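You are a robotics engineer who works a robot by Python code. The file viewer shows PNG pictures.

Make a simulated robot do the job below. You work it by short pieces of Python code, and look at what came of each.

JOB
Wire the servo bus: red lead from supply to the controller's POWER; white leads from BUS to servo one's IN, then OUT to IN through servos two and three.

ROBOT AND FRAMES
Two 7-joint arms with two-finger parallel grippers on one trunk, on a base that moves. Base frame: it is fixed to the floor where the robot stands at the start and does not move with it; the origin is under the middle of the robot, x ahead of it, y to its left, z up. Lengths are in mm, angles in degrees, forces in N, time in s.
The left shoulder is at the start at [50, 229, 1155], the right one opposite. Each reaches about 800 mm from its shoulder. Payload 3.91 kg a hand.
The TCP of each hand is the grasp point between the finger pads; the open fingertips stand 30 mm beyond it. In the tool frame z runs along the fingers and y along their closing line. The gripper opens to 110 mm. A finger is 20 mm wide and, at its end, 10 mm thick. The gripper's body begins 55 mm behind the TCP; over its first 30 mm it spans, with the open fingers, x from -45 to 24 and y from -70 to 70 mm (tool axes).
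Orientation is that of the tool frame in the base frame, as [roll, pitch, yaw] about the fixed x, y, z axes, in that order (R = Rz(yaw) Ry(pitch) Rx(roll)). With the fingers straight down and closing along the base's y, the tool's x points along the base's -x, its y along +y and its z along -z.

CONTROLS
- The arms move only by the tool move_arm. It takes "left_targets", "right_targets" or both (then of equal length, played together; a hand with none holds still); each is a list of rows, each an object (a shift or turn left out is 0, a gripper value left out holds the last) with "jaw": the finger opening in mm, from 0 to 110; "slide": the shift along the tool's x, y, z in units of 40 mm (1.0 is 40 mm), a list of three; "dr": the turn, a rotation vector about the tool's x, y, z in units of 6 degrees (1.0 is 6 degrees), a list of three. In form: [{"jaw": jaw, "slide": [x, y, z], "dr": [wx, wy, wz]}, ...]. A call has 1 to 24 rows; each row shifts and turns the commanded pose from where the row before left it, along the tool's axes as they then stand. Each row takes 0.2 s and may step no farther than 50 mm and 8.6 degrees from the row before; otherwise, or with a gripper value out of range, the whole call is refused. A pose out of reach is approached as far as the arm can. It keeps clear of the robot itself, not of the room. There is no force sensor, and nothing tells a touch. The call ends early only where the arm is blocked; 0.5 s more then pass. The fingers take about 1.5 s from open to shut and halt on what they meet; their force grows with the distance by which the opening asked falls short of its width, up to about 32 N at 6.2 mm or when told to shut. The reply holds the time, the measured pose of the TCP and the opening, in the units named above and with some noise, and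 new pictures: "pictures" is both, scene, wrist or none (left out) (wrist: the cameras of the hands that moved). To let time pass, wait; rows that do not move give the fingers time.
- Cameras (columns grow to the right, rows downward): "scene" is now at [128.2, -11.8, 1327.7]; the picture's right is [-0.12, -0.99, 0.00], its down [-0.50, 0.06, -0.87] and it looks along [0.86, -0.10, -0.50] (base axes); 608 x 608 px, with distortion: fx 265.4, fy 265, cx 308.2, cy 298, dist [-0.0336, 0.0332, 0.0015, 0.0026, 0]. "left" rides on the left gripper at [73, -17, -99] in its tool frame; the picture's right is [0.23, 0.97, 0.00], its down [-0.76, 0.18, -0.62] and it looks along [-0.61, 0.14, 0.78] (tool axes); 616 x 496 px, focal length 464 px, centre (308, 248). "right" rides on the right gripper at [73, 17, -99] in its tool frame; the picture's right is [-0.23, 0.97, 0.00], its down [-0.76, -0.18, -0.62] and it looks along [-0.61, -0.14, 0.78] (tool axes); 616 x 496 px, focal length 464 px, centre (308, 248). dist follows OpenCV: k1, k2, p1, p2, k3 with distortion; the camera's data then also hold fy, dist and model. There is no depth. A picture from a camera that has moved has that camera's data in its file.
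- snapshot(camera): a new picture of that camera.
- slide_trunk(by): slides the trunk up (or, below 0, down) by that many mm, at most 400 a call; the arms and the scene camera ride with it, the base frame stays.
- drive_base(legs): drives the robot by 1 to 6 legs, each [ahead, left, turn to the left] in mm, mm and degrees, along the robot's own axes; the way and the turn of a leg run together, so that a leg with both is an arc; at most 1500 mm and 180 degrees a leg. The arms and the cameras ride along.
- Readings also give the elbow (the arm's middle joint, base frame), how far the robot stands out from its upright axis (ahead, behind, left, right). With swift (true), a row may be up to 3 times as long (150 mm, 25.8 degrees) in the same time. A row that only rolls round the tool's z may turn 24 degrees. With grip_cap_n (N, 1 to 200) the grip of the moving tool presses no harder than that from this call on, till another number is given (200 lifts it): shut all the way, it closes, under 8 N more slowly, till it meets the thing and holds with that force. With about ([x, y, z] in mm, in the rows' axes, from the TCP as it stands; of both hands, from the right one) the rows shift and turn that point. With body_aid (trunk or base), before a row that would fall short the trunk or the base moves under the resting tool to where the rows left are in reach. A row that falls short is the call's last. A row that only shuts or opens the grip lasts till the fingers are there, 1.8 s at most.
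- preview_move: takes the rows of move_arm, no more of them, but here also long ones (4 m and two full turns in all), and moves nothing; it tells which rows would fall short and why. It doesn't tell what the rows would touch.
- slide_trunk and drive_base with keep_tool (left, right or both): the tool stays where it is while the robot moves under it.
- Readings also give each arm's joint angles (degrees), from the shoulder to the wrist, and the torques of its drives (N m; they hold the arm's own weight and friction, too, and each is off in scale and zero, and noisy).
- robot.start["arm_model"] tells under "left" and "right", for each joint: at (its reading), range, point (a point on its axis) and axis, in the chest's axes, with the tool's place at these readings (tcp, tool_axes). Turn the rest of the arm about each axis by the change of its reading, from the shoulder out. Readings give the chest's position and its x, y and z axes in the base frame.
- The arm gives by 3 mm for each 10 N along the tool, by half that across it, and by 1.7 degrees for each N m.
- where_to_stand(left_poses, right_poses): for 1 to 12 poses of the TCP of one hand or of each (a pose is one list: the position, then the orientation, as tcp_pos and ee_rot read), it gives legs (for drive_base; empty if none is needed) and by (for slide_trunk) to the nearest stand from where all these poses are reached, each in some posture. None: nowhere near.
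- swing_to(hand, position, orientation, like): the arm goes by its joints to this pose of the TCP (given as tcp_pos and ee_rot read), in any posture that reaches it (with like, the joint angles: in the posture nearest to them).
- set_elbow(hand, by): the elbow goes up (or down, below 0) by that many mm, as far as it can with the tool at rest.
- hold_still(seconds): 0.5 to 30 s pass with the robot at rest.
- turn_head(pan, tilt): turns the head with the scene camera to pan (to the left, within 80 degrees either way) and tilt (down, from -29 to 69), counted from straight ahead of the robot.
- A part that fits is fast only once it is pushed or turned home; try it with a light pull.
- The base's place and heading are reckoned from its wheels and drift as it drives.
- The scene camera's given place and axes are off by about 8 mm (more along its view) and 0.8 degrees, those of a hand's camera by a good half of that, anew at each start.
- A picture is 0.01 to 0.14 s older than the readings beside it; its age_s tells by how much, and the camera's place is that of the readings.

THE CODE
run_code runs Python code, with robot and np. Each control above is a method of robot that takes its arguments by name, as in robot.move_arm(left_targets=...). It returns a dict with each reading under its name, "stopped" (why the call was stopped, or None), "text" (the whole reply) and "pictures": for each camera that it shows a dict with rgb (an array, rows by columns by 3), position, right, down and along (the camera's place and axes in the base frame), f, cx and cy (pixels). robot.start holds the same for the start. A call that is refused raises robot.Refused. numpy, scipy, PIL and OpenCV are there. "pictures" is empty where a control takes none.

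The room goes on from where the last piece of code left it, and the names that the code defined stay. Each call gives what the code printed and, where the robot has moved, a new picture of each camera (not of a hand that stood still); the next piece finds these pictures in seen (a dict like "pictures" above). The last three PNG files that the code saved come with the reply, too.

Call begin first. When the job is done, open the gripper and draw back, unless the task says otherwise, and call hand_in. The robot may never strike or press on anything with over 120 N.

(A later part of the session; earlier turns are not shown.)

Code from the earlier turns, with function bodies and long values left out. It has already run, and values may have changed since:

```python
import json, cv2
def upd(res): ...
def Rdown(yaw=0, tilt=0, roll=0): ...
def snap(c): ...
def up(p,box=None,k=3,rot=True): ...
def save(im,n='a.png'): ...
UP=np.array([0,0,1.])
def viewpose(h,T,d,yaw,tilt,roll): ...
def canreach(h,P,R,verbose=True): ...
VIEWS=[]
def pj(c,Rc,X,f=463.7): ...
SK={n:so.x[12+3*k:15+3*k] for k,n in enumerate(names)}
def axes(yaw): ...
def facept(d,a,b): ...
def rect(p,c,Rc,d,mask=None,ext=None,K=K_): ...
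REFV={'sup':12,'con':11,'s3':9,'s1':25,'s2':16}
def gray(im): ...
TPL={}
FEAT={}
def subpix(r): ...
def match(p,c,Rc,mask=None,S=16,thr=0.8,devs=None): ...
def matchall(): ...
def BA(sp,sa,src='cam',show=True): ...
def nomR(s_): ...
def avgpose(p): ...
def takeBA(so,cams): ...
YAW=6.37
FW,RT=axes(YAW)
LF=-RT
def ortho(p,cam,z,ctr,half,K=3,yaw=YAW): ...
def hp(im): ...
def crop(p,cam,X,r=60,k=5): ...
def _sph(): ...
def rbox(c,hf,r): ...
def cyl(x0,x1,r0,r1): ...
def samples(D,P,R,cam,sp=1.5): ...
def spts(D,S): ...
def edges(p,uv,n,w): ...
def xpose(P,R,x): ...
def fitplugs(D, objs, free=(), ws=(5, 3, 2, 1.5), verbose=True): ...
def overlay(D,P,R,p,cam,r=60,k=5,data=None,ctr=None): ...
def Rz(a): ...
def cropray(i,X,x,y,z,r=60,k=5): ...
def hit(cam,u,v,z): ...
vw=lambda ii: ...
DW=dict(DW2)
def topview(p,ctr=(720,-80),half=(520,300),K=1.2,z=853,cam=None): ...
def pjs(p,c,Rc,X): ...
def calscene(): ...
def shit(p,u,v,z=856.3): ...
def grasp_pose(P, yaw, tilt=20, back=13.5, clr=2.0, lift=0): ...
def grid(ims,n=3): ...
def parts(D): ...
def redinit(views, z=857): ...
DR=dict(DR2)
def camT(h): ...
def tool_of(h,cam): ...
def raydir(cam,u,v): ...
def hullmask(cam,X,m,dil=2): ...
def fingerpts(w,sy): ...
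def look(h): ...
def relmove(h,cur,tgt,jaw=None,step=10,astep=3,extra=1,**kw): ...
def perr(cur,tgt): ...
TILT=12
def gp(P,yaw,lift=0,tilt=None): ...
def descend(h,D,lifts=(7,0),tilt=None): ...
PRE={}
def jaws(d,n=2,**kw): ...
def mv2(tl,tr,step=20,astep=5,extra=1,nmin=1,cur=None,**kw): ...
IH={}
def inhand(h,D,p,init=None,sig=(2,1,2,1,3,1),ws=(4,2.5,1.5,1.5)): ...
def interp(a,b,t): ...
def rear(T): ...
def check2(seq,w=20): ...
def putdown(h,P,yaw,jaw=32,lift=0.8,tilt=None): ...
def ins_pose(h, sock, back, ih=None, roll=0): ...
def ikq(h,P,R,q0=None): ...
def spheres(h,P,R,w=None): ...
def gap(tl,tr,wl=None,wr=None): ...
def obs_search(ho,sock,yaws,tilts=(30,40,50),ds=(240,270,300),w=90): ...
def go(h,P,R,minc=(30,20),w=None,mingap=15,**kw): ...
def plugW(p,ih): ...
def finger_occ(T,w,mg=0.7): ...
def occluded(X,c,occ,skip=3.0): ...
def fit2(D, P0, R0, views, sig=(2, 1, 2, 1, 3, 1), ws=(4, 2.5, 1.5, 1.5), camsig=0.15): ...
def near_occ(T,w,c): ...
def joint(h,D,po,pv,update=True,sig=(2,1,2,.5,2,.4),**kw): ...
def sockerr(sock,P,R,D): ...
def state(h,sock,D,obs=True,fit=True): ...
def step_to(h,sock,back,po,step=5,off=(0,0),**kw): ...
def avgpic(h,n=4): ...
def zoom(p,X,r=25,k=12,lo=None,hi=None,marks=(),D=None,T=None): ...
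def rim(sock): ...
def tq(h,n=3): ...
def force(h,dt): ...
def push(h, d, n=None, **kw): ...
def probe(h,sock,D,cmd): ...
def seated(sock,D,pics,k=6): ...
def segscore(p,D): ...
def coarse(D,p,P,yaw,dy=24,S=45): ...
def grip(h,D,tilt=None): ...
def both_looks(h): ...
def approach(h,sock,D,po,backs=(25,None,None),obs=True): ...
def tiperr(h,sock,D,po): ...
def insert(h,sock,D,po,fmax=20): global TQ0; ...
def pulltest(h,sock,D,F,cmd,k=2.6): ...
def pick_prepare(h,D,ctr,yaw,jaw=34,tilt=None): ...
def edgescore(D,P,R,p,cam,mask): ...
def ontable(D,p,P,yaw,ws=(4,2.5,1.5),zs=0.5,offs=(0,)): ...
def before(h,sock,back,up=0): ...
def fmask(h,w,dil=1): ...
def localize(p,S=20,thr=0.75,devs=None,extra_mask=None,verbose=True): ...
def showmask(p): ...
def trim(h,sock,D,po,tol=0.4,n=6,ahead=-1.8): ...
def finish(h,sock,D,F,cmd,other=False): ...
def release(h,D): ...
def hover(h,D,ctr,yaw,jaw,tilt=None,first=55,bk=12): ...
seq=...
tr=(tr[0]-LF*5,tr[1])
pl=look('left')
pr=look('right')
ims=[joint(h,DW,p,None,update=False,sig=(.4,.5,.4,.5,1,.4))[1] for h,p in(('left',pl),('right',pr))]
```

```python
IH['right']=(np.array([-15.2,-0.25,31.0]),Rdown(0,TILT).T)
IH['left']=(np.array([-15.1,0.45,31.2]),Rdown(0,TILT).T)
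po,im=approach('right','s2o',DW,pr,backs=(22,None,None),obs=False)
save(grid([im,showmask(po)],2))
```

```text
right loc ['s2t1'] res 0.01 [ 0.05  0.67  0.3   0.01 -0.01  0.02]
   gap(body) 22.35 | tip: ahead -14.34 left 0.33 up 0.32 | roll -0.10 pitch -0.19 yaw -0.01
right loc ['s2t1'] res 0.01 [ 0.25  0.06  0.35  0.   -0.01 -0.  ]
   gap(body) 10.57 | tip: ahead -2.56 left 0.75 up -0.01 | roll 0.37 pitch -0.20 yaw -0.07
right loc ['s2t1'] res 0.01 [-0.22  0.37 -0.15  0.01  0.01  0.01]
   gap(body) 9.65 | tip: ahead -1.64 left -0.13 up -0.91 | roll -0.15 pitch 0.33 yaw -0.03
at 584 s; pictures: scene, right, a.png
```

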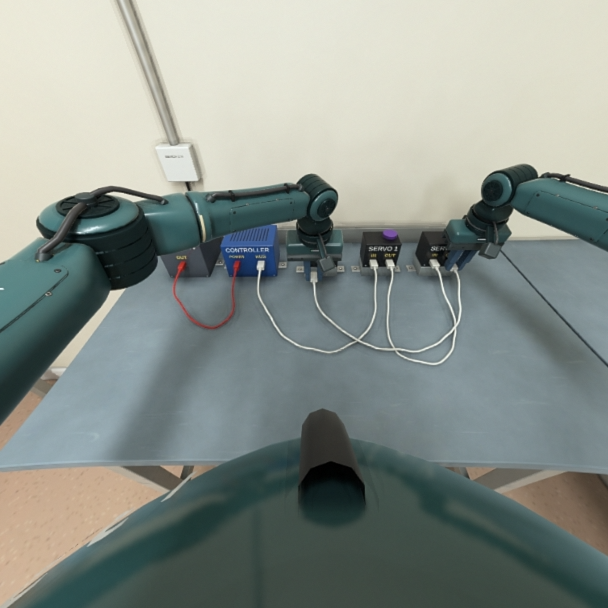

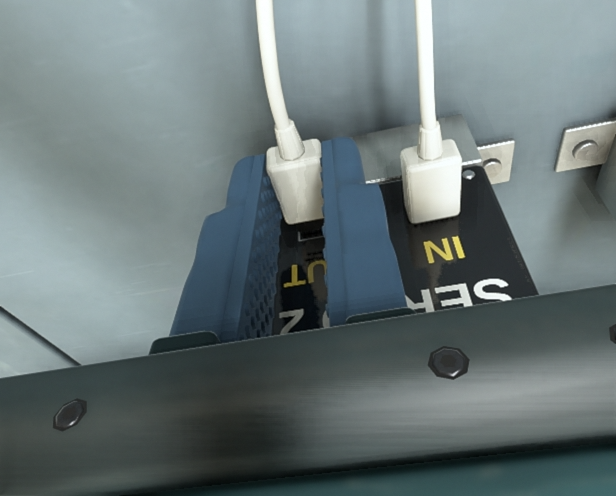

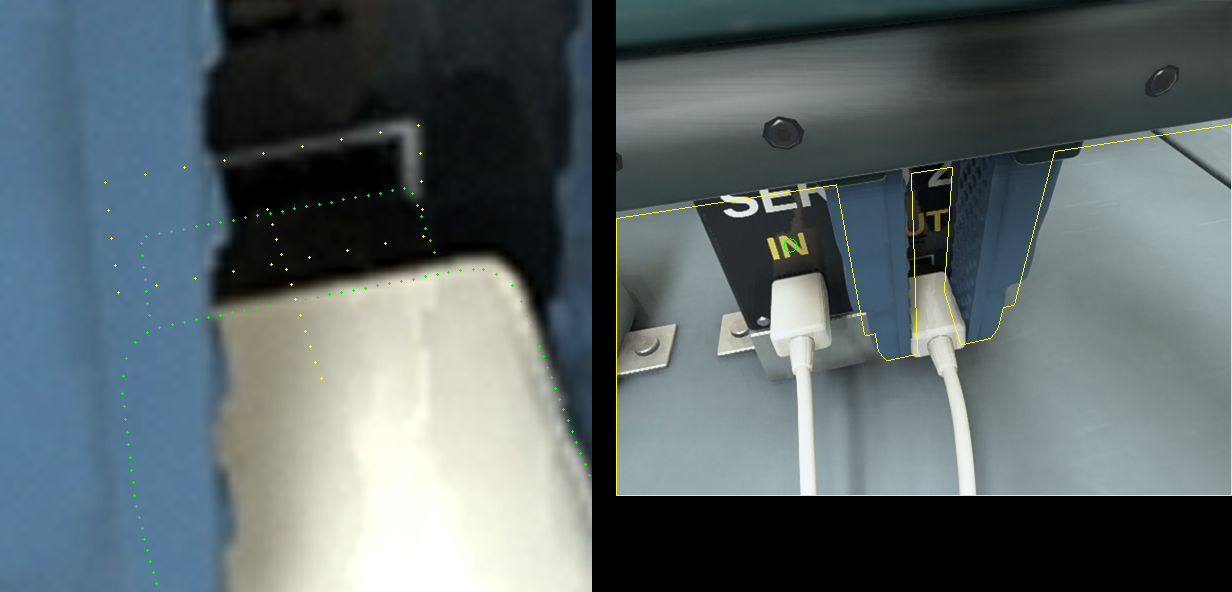

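```python
def addfeat(n,k,X,w,hh):
    i=REFV[n];p=VIEWS[i];c,Rc=p['fit']
    A,B=np.meshgrid(np.arange(-w-4,w+5)/4,-np.arange(-hh-4,hh+5)/4)
    uv=pj(c,Rc,(X+np.multiply.outer(A,RT)+np.multiply.outer(B,UP)).reshape(-1,3)).astype(np.float32).reshape(A.shape+(2,))
    TPL[n,k]=gray(cv2.remap(p['rgb'],uv[...,0],uv[...,1],cv2.INTER_CUBIC))[4:-4,4:-4].copy();FEAT[n,k]=np.array(X,float);return TPL[n,k]
ts=[]
for n in('s1','s2','s3'):
    si,so_=SK[n+'i'],SK[n+'o']
    ts.append(addfeat(n,'T',so_+RT*9+UP*17.5+FW*0.4,17,22))
    ts.append(addfeat(n,'I',si-RT*4+UP*17.5+FW*0.4,13,22))
    ts.append(addfeat(n,'oR',so_+RT*6.2+UP*2.8,9,8))
    ts.append(addfeat(n,'iL',si-RT*6.2+UP*2.8,9,8))
    ts.append(addfeat(n,'S',si-RT*9+UP*33+FW*0.4,22,14))
save(grid([cv2.resize(np.clip(t,0,255).astype(np.uint8),None,fx=4,fy=4)[...,None].repeat(3,2) for t in ts],5),'b.png')
po=look('right');localize(po);print(sockerr('s2o',*plugW(po,IH['right']),DW))
sock='s2o';ax=SK[sock]-np.outer(np.arange(0,12,1.),FW)
save(grid([zoom(po,SK[sock]-FW*6,r=37,k=8,marks=[rim(sock),ax],D=DW,T=plugW(po,IH['right'])),showmask(po)],2))
```

```text
right loc ['s2t1', 's2I', 's2oR', 's2S'] res 0.06 [-1.14  0.14  0.56  0.04  0.02 -0.02]
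gap(body) 10.61 | tip: ahead -2.60 left -0.26 up -0.22 | roll -0.12 pitch 0.33 yaw -0.07
at 584 s; pictures: b.png, a.png
```

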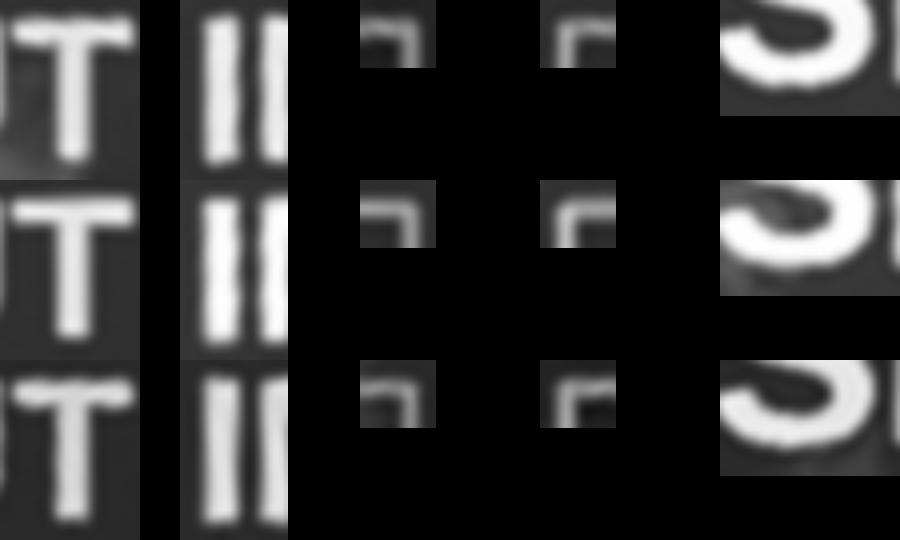

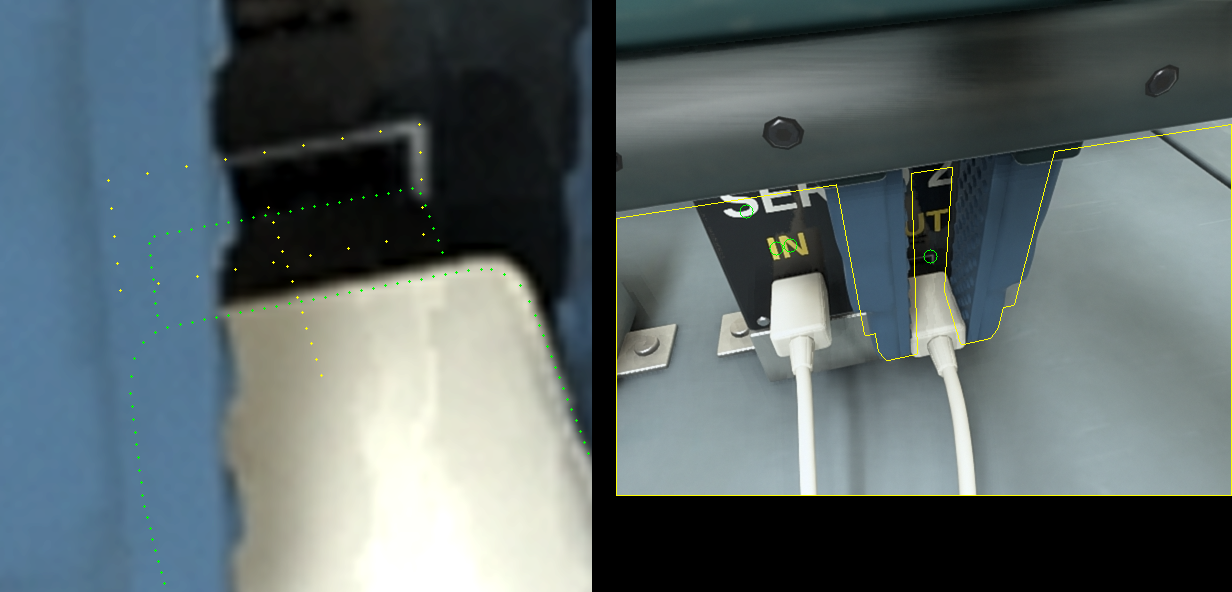

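```python
po=trim('right','s2o',DW,po)
po,g,F,cmd=insert('right','s2o',DW,po)
```

```text
cmd 8.6 gap(body) 9.06 | tip: ahead -1.05 left -0.36 up -0.13 | roll -0.07 pitch 0.32 yaw -0.08 nf 4 F [-0.17 -0.07 -0.26]
cmd 6.6 gap(body) 8.16 | tip: ahead -0.15 left -0.39 up -0.06 | roll -0.19 pitch 0.60 yaw -0.18 nf 4 F [2.34 1.37 1.35]
cmd 4.6 gap(body) 6.77 | tip: ahead 1.24 left 0.10 up 0.01 | roll -0.13 pitch 0.58 yaw -0.08 nf 4 F [4.79 0.79 0.2 ]
cmd 2.6 gap(body) 5.61 | tip: ahead 2.40 left 0.23 up -0.07 | roll -0.06 pitch 0.77 yaw -0.05 nf 4 F [ 7.86  0.9  -0.59]
cmd 0.6 gap(body) 4.68 | tip: ahead 3.33 left 0.19 up -0.02 | roll -0.13 pitch 0.98 yaw -0.12 nf 4 F [11.58  1.11 -1.35]
cmd -1.4 gap(body) 4.06 | tip: ahead 3.95 left 0.20 up 0.16 | roll -0.21 pitch 1.06 yaw -0.08 nf 3 F [14.19  1.02 -1.96]
cmd -3.4 gap(body) 0.12 | tip: ahead 7.89 left 0.23 up 0.03 | roll -0.19 pitch 0.94 yaw -0.10 nf 3 F [10.85  0.77 -1.15]
cmd -5.4 gap(body) -0.18 | tip: ahead 8.19 left 0.32 up -0.27 | roll -0.02 pitch 1.28 yaw 0.07 nf 3 F [16.09 -0.79 -2.08]
at 601 s; pictures: scene, right
```

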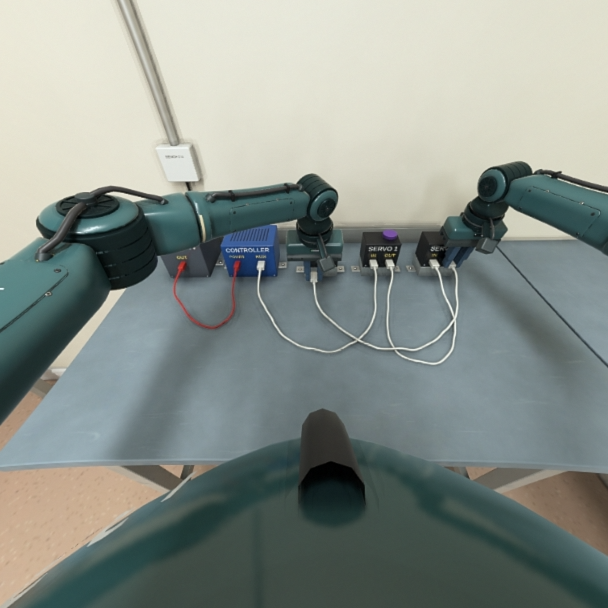

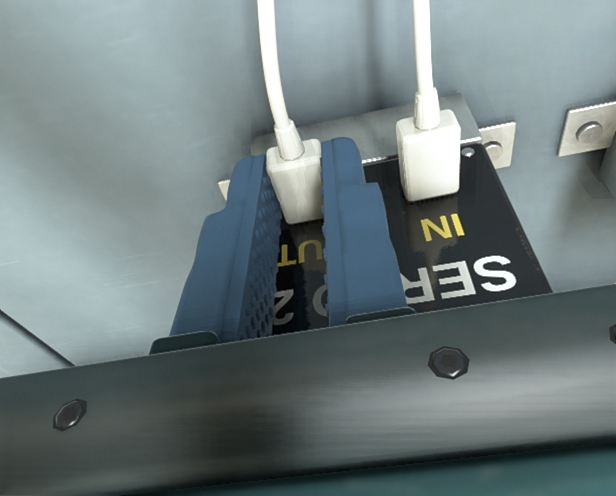

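```python
im=finish('right','s2o',DW,F,cmd)
if im is not None:
    save(im,'b.png')
    go('right',[850,-425,1030],Rdown(7,15),minc=(30,5))
    go('right',[760,-450,1060],Rdown(7,15))
    pl=look('left');localize(pl);print(canreach('left',*ins_pose('left','s3i',-9)))
    po,im=approach('left','s3i',DW,pl,backs=(22,None,None),obs=False)
    save(grid([im,showmask(po)],2))
```

```text
cmd -6.9 gap(body) -0.10 | tip: ahead 8.11 left 0.28 up -0.15 | roll -0.04 pitch 1.34 yaw 0.07 nf 3 F [19.12 -0.85 -2.57]
cmd -0.9 gap(body) -0.14 | tip: ahead 8.14 left 0.29 up -0.11 | roll -0.07 pitch 0.50 yaw -0.00 nf 3 F [4.08 0.55 0.41]
cmd 1.8 gap(body) -0.26 | tip: ahead 8.26 left 0.30 up -0.19 | roll -0.11 pitch -0.01 yaw -0.12 nf 3 F [-4.59  0.91  1.31]
cmd 1.2 gap(body) -0.23 | tip: ahead 8.24 left 0.30 up -0.17 | roll -0.11 pitch -0.02 yaw -0.13 nf 3 F [-4.57  0.89  1.37]
cmd -3.8 gap(body) -0.39 | tip: ahead 8.40 left 0.30 up -0.31 | roll -0.01 pitch 0.84 yaw 0.07 nf 3 F [ 8.58 -2.61 -1.15]
cmd -1.1 gap(body) -0.20 | tip: ahead 8.21 left 0.29 up -0.19 | roll -0.04 pitch 0.53 yaw -0.03 nf 3 F [ 2.84 -0.9  -0.37]
cmd -0.5 gap(body) -0.08 | tip: ahead 8.09 left 0.25 up -0.06 | roll -0.07 pitch 0.31 yaw -0.04 nf 3 F [ 0.14  0.05 -0.3 ]
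widths 15.8 25.8 None
right loc ['s2t1', 's2t3', 's2t5', 's2k1', 's2k2', 's2T', 's2I', 's2S'] res 0.12 [-0.36  0.17  0.1  -0.01 -0.01 -0.01]
n [160] med res 0.09 dx [ 0.43  0.13  0.08 -0.42  0.65 -0.22] sd [0.33 0.15 0.3  0.53 0.64 0.14] cam [-0.   -0.01 -0.01]
s2o gap(body) -0.43 | tip: ahead 8.43 left 0.10 up -0.01 | roll -0.42 pitch 0.65 yaw -0.23
right at [ 848.1 -425.  1029.4] err [-1.9  0.  -0.6] aerr 0.32 w 25.8 q [91.6, 57.3, -81.1, 87.2, 82.5, -87.4, 30.0]
right at [ 760.5 -449.  1061.1] err [0.5 1.  1.1] aerr 0.35 w 25.8 q [92.1, 71.8, -76.4, 107.2, 86.6, -92.6, 35.6]
left loc ['conk2', 's3s3o', 's3t2', 's3k1', 's3k2', 's3T', 's3oR'] res 0.06 [-0.58 -0.12 -0.44  0.05  0.02  0.02]
True
left loc ['conk2', 's3s3o', 's3t2', 's3k2', 's3T', 's3oR', 's3iL'] res 0.10 [-0.05 -0.46  0.27  0.08 -0.01  0.04]
   gap(body) 21.69 | tip: ahead -13.68 left 1.02 up 0.12 | roll -0.16 pitch -0.27 yaw 0.13
left loc ['conk2', 's3s3o', 's3t2', 's3t5', 's3k2', 's3T', 's3oR', 's3iL'] res 0.10 [-0.28  0.52 -0.19  0.05 -0.02  0.04]
   gap(body) 10.97 | tip: ahead -2.96 left -0.47 up -0.22 | roll -0.17 pitch 0.38 yaw 0.06
left loc ['conk2', 's3s3o', 's3t2', 's3k2', 's3T', 's3I', 's3oR', 's3iL'] res 0.11 [-0.57  0.52 -0.22  0.05 -0.03  0.01]
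   gap(body) 11.93 | tip: ahead -3.92 left -0.85 up 0.16 | roll 0.21 pitch -0.01 yaw -0.23
at 623 s; pictures: scene, right, left, b.png, a.png
```

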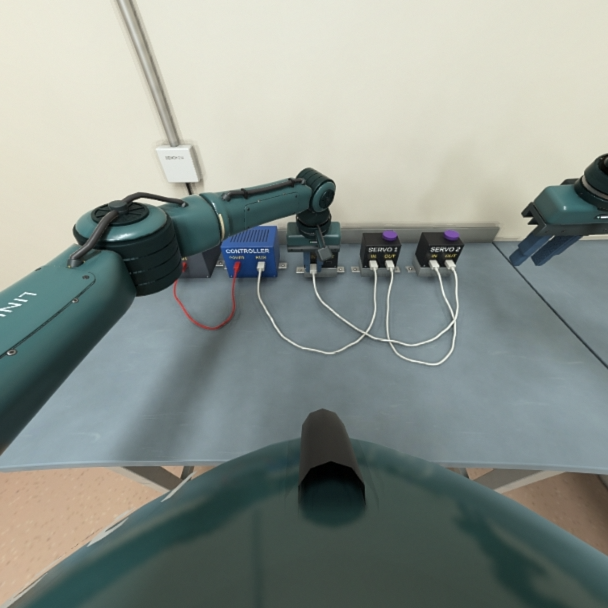

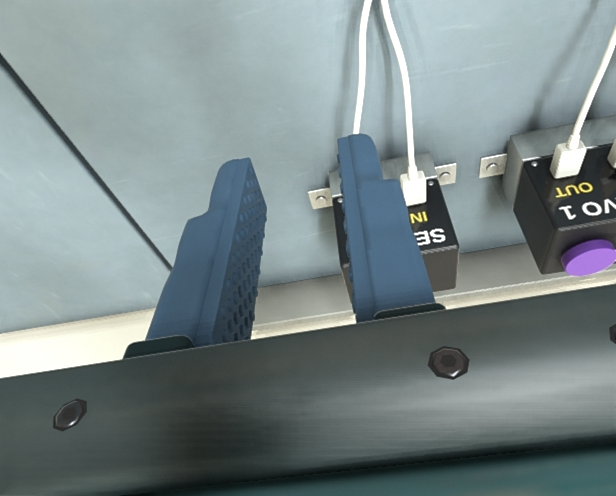

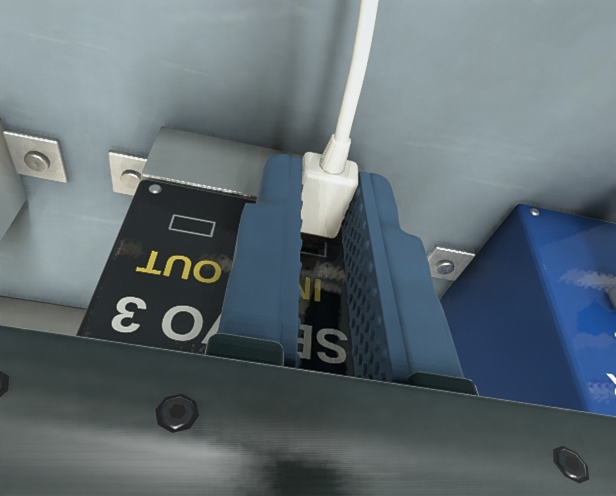

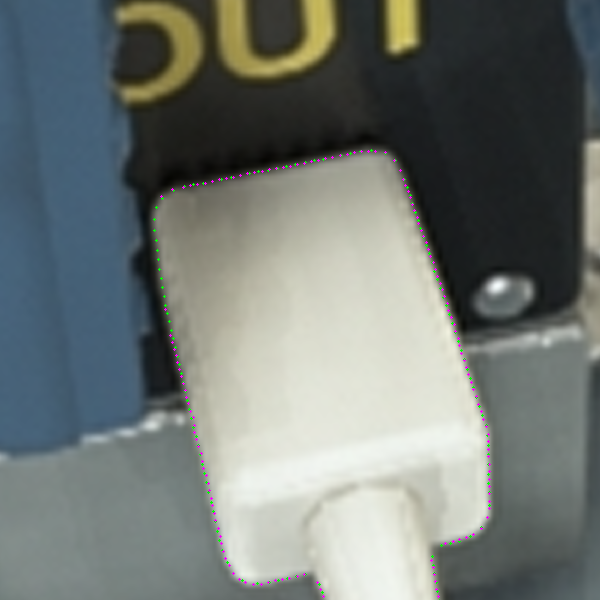

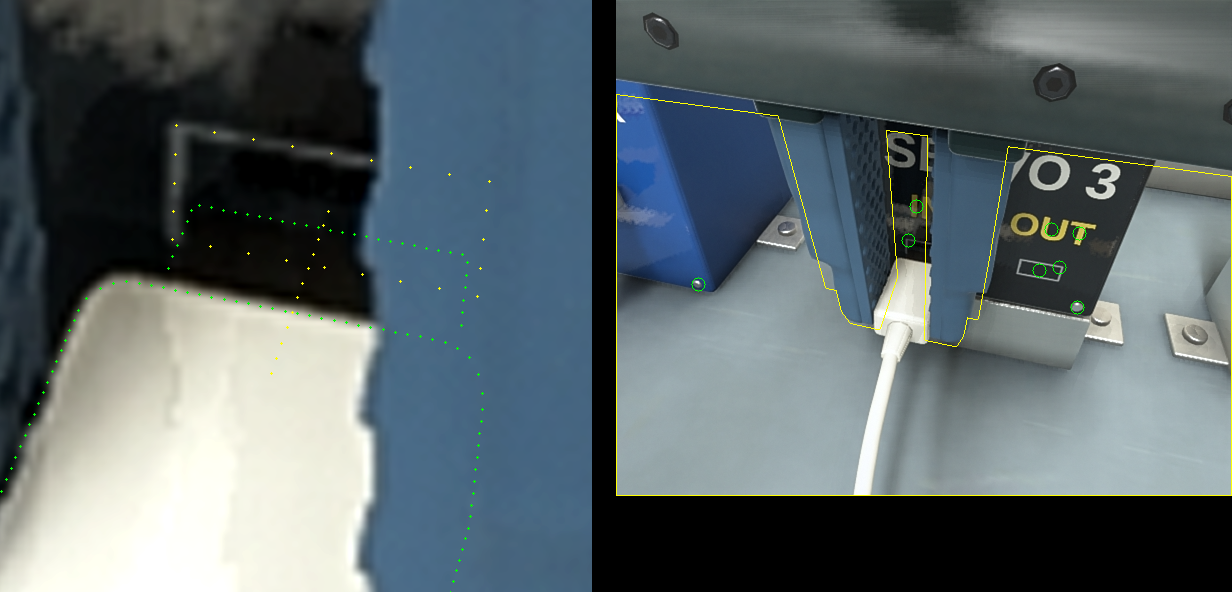

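```python
po=trim('left','s3i',DW,po)
po,g,F,cmd=insert('left','s3i',DW,po)
```

```text
trim gap(body) 11.59 | tip: ahead -3.58 left -0.40 up 0.44 | roll 0.20 pitch 0.01 yaw -0.23
  trim gap(body) 10.62 | tip: ahead -2.61 left 0.75 up 0.42 | roll 0.20 pitch -0.03 yaw -0.23
  trim gap(body) 10.79 | tip: ahead -2.78 left -0.32 up -0.67 | roll 0.20 pitch -0.02 yaw -0.28
  trim gap(body) 10.72 | tip: ahead -2.71 left 0.58 up 0.28 | roll 0.21 pitch -0.03 yaw -0.25
  trim gap(body) 9.75 | tip: ahead -1.75 left -0.07 up 0.35 | roll 0.22 pitch -0.02 yaw -0.26
cmd 7.8 gap(body) 8.43 | tip: ahead -0.43 left 0.07 up 0.45 | roll 0.22 pitch 0.09 yaw -0.22 nf 7 F [ 2.54 -0.08 -0.3 ]
cmd 5.8 gap(body) 7.09 | tip: ahead 0.92 left -0.10 up 0.43 | roll 0.24 pitch 0.21 yaw -0.31 nf 9 F [ 4.61 -0.65 -0.53]
cmd 3.8 gap(body) 6.12 | tip: ahead 1.89 left -0.25 up 0.44 | roll 0.29 pitch 0.43 yaw -0.25 nf 9 F [ 7.62 -1.03 -0.85]
cmd 1.8 gap(body) 5.47 | tip: ahead 2.54 left -0.27 up 0.47 | roll 0.30 pitch 0.59 yaw -0.22 nf 9 F [10.16 -0.9  -1.19]
cmd -0.2 gap(body) 4.49 | tip: ahead 3.51 left -0.32 up 0.48 | roll 0.44 pitch 0.86 yaw -0.20 nf 8 F [14.11 -2.06 -1.6 ]
cmd -2.2 gap(body) 1.32 | tip: ahead 6.68 left -0.31 up 0.42 | roll 0.33 pitch 0.68 yaw -0.24 nf 8 F [10.87 -1.45 -1.12]
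cmd -4.2 gap(body) 0.37 | tip: ahead 7.64 left -0.27 up 0.51 | roll 0.32 pitch 0.68 yaw -0.23 nf 8 F [12.01 -1.1  -1.16]
cmd -6.2 gap(body) 0.28 | tip: ahead 7.73 left -0.29 up 0.44 | roll 0.43 pitch 1.17 yaw -0.25 nf 8 F [20.1  -2.77 -1.81]
at 644 s; pictures: scene, left
```

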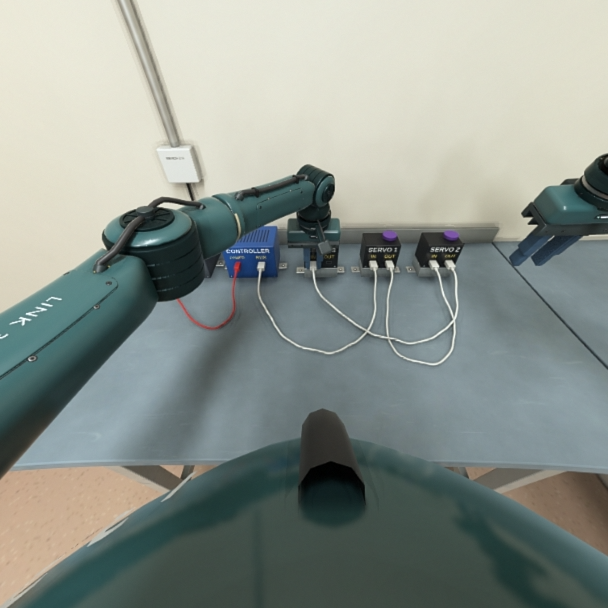

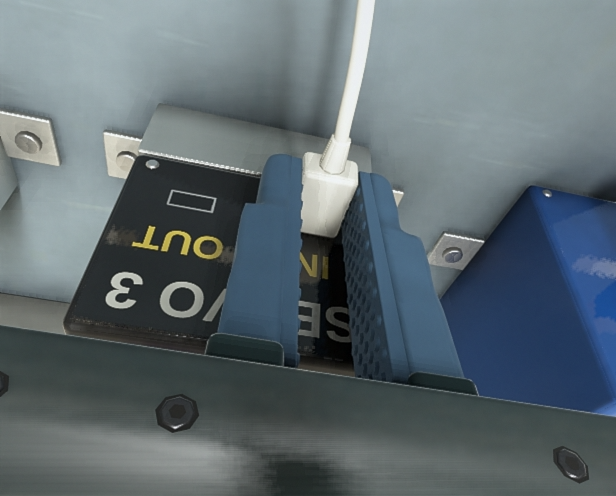

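```python
im=finish('left','s3i',DW,F,cmd)
if im is not None: save(im)
```

```text
cmd -0.2 gap(body) 0.37 | tip: ahead 7.64 left -0.28 up 0.58 | roll 0.20 pitch 0.00 yaw -0.35 nf 8 F [-0.34  0.26 -0.19]
cmd 0.8 gap(body) 0.32 | tip: ahead 7.69 left -0.28 up 0.51 | roll 0.14 pitch -0.19 yaw -0.28 nf 8 F [-2.72  0.7  -0.11]
cmd -4.1 gap(body) 0.36 | tip: ahead 7.65 left -0.28 up 0.52 | roll 0.24 pitch 0.63 yaw -0.19 nf 8 F [11.49 -1.43 -1.51]
cmd -0.3 gap(body) 0.40 | tip: ahead 7.61 left -0.26 up 0.58 | roll 0.23 pitch 0.18 yaw -0.25 nf 8 F [ 3.13 -0.22 -0.24]
cmd 0.4 gap(body) 0.40 | tip: ahead 7.61 left -0.26 up 0.59 | roll 0.22 pitch 0.17 yaw -0.25 nf 8 F [ 3.21 -0.21 -0.32]
widths 25.6 25.8 None
left loc ['conk2', 's3s3o', 's3t5', 's3k1', 's3k2', 's3T', 's3I', 's3oR', 's3S'] res 0.12 [ 0.46  0.72 -1.06  0.05 -0.03  0.05]
n [155] med res 0.07 dx [ 0.4  -0.12  0.01  0.08  0.11  0.04] sd [0.33 0.16 0.29 0.54 0.59 0.14] cam [-0.    0.01 -0.  ]
s3i gap(body) -0.40 | tip: ahead 8.40 left -0.11 up -0.01 | roll 0.08 pitch 0.11 yaw 0.04
at 657 s; pictures: scene, left, a.png
```

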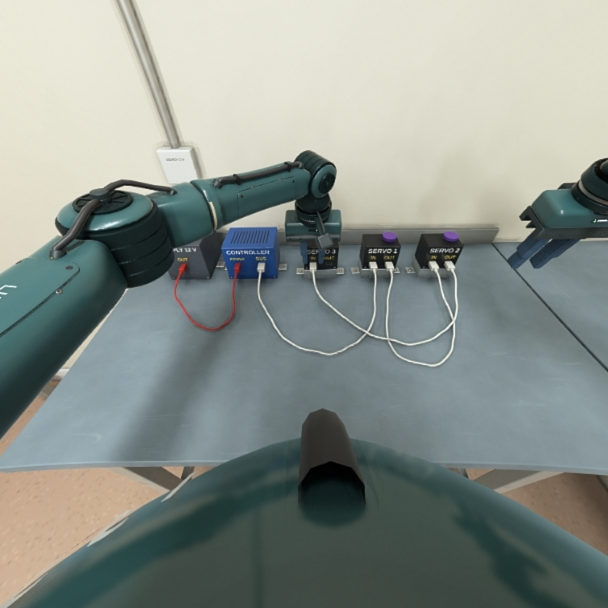

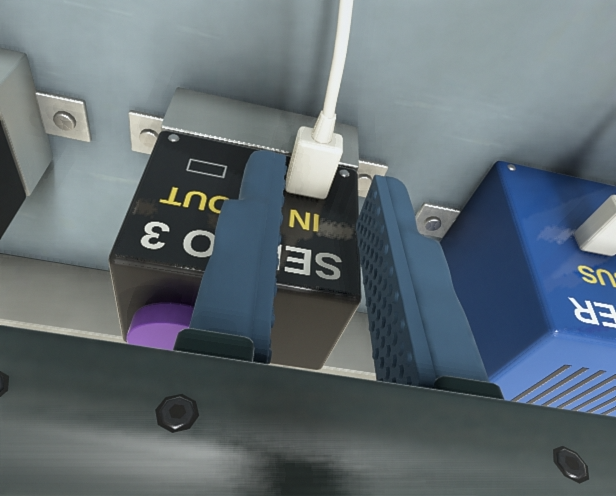

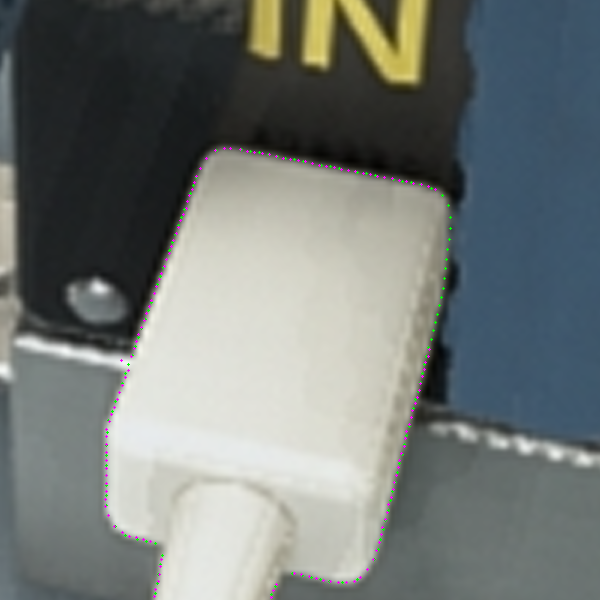

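```python
go('left',[810,-70,1030],Rdown(7,15),minc=(30,5))
go('left',[740,60,1060],Rdown(7,18),jaw=110)
jaws({'left':110,'right':110},1)
upd(robot.hold_still(seconds=20))
def inspect(h,T,socks,d=290,yaw=7):
    if not go(h,*viewpose(h,T,d,yaw,15,0),minc=(90,30),extra=2): return []
    p=look(h);localize(p,verbose=False);out=[]
    for s_ in socks:
        D=DR if s_ in('sup','pow') else DW;D2=dict(D);D2['Lt']=0.6
        if D['round']: D2['Wt']=0.5
        P,R,data,cams=fit2(D2,SK[s_].copy(),Rz(YAW),[(p,p['cam'],p['mask'],[])],sig=(3,.5,.3,5,1,2));print('   =>',s_,len(p['m']),sockerr(s_,P,R,D))
    return [up(p,(100,40,560,360),k=1.3)]
ims=inspect('left',(SK['sup']+SK['pow'])/2+[0,15,0],['sup'],d=300)+inspect('left',(SK['pow']+SK['bus'])/2,['pow','bus'])+inspect('left',SK['s3i'],['s3i'])
go('left',[640,260,1120],Rdown(10,12))
ims+=inspect('right',(SK['s1i']+SK['s1o'])/2,['s1i','s1o'])+inspect('right',(SK['s2i']+SK['s2o'])/2,['s2i','s2o'])
go('right',[700,-480,1120],Rdown(0,12))
save(grid(ims,2),'b.png')
SC=snap('scene');save(cv2.resize(SC['rgb'][200:400,140:490],None,fx=3.5,fy=3.5,interpolation=cv2.INTER_CUBIC),'a.png')
```

```text
left at [ 809.7  -69.3 1030.9] err [-0.3  0.7  0.9] aerr 0.28 w 25.6 q [97.7, 10.9, -90.9, 74.1, 83.7, -85.5, 63.1]
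left at [ 741.2   59.4 1060.3] err [ 1.2 -0.6  0.3] aerr 0.77 w 109.8 q [101.7, 38.1, -89.2, 101.6, 85.1, -88.1, 63.5]
widths 109.8 109.9 None
left at [ 757.7  162.9 1025.2] err [ 3.36 -1.03  0.31] aerr 0.59 w 109.8 q [97.6, 49.2, -91.0, 96.1, 84.2, -83.8, 46.5]
n [97] med res 0.15 dx [ 0.02 -0.1   0.16 -2.94 -0.57 -0.53] sd [0.41 0.21 0.28 1.35 0.64 0.39] cam [-0.    0.01 -0.04]
   => sup 9 gap(body) -0.02 | tip: ahead 9.52 left -0.18 up 0.25 | roll -2.93 pitch -0.58 yaw -0.51
left at [ 769.9   53.2 1017.9] err [-2.59  1.55 -0.31] aerr 0.32 w 109.8 q [97.7, 33.5, -92.2, 93.4, 83.8, -84.0, 59.8]
n [95] med res 0.14 dx [ 0.13 -0.06  0.17 -2.95 -0.89 -0.21] sd [0.43 0.19 0.28 0.99 0.68 0.33] cam [-0.    0.01 -0.04]
   => pow 8 gap(body) -0.13 | tip: ahead 9.63 left -0.09 up 0.31 | roll -2.95 pitch -0.89 yaw -0.19
n [108] med res 0.06 dx [ 0.4  -0.08 -0.04  0.26 -0.17  0.21] sd [0.41 0.16 0.28 0.65 0.57 0.21] cam [-0.    0.01  0.01]
   => bus 8 gap(body) -0.40 | tip: ahead 8.41 left -0.05 up -0.01 | roll 0.26 pitch -0.17 yaw 0.21
left at [ 791.3 -106.8 1019.3] err [1.2  0.5  1.12] aerr 0.37 w 109.8 q [97.5, 6.5, -91.8, 75.1, 83.6, -85.8, 68.3]
n [108] med res 0.07 dx [ 0.39 -0.13  0.04 -0.3   0.08  0.03] sd [0.4  0.17 0.28 0.79 0.59 0.24] cam [-0.    0.01 -0.01]
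   => s3i 14 gap(body) -0.39 | tip: ahead 8.39 left -0.13 up 0.02 | roll -0.30 pitch 0.09 yaw 0.03
left at [ 635.5  260.2 1118.2] err [-4.5  0.2 -1.8] aerr 0.23 w 109.8 q [107.2, 71.6, -82.2, 108.4, 95.2, -101.6, 40.0]
right at [ 805.5 -235.9 1019.3] err [0.97 2.24 1.34] aerr 0.25 w 109.9 q [87.1, 36.7, -78.4, 95.4, 75.9, -92.0, 57.3]
n [108] med res 0.06 dx [ 0.42  0.14  0.05  0.35 -0.21 -0.19] sd [0.4  0.16 0.28 0.71 0.6  0.2 ] cam [ 0.   -0.01 -0.01]
   => s1i 9 gap(body) -0.42 | tip: ahead 8.43 left 0.11 up 0.08 | roll 0.35 pitch -0.21 yaw -0.19
n [105] med res 0.11 dx [ 0.26 -0.06  0.16  0.33 -0.24 -0.07] sd [0.4  0.18 0.28 0.94 0.62 0.28] cam [-0.    0.01 -0.04]
   => s1o 9 gap(body) -0.26 | tip: ahead 8.27 left -0.07 up 0.19 | roll 0.33 pitch -0.24 yaw -0.07
right at [ 819.6 -390.  1018.1] err [-1.54 -2.76  0.18] aerr 0.22 w 109.9 q [83.7, 57.4, -74.9, 97.0, 78.1, -88.6, 38.8]
n [106] med res 0.06 dx [ 0.44  0.05  0.03 -0.92 -0.11  0.02] sd [0.41 0.16 0.28 0.68 0.58 0.21] cam [-0.   -0.   -0.01]
   => s2i 9 gap(body) -0.44 | tip: ahead 8.45 left 0.05 up 0.04 | roll -0.92 pitch -0.11 yaw 0.02
n [105] med res 0.11 dx [ 0.4   0.22  0.13  0.5  -0.01 -0.03] sd [0.41 0.18 0.28 0.92 0.6  0.27] cam [ 0.   -0.02 -0.03]
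   => s2o 9 gap(body) -0.40 | tip: ahead 8.41 left 0.21 up 0.13 | roll 0.50 pitch -0.01 yaw -0.03
right at [ 699.4 -478.8 1117.2] err [-0.6  1.2 -2.8] aerr 0.24 w 109.9 q [92.5, 78.2, -64.0, 113.1, 93.4, -107.0, 42.0]
at 695 s; pictures: scene, right, left, b.png, a.png
```

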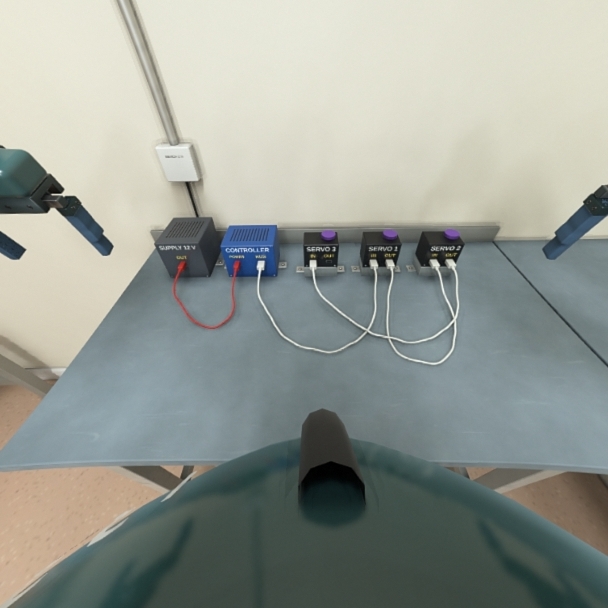

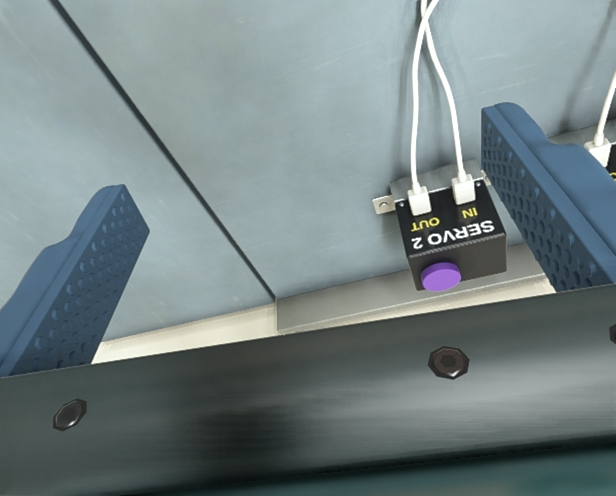

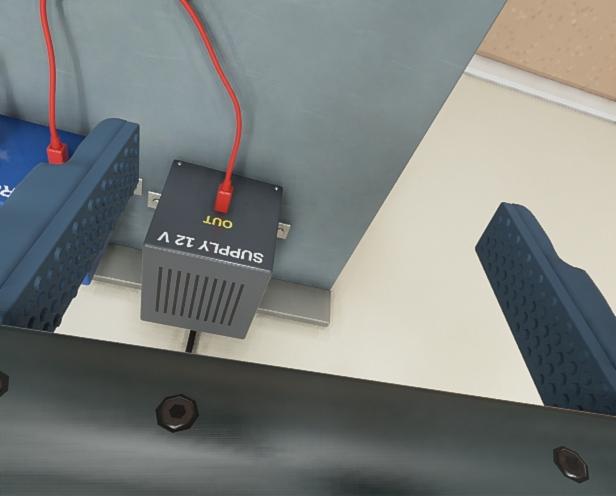

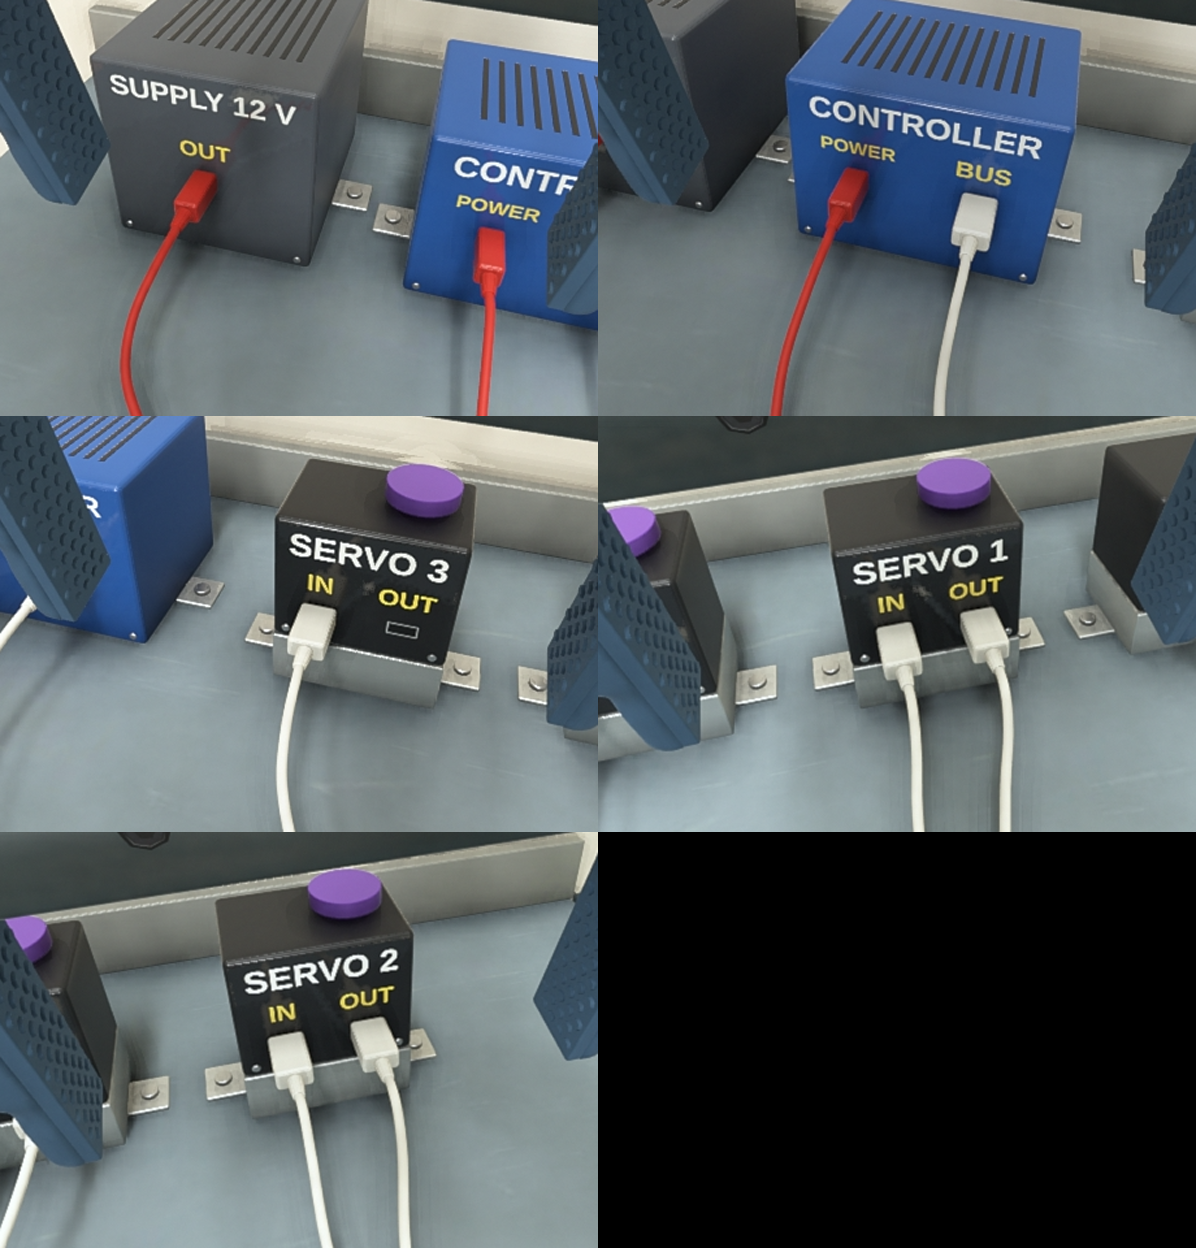

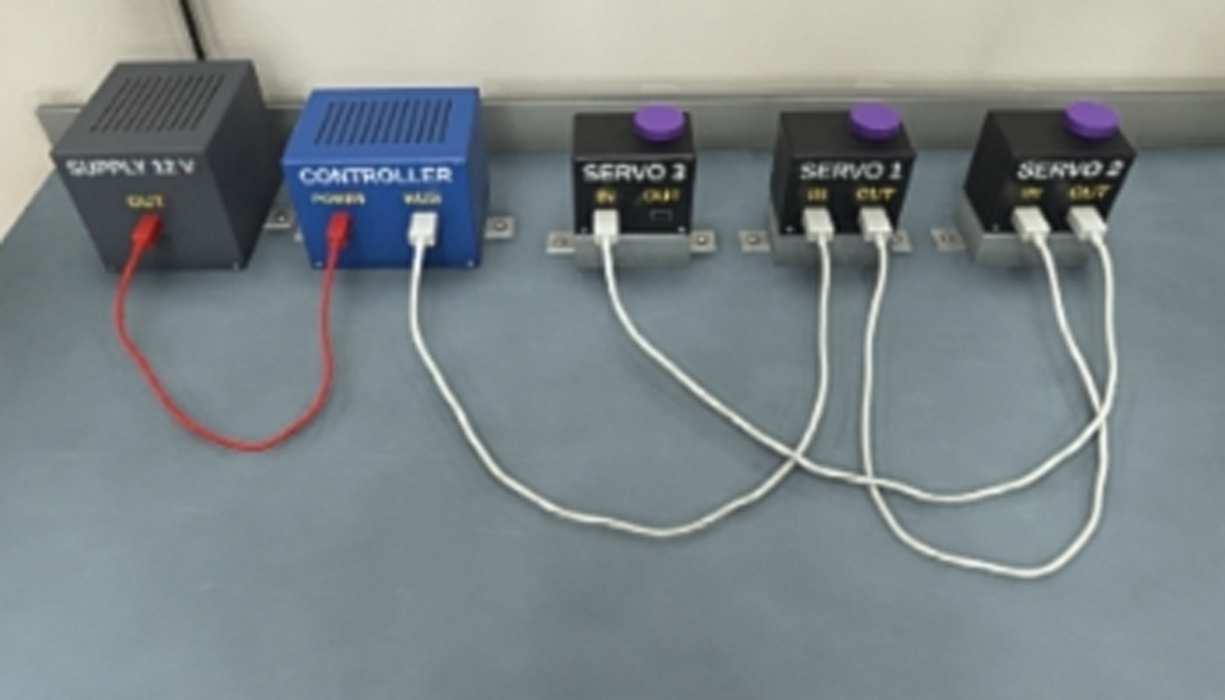

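Request:
hand_in()

```text
Handed in.
```

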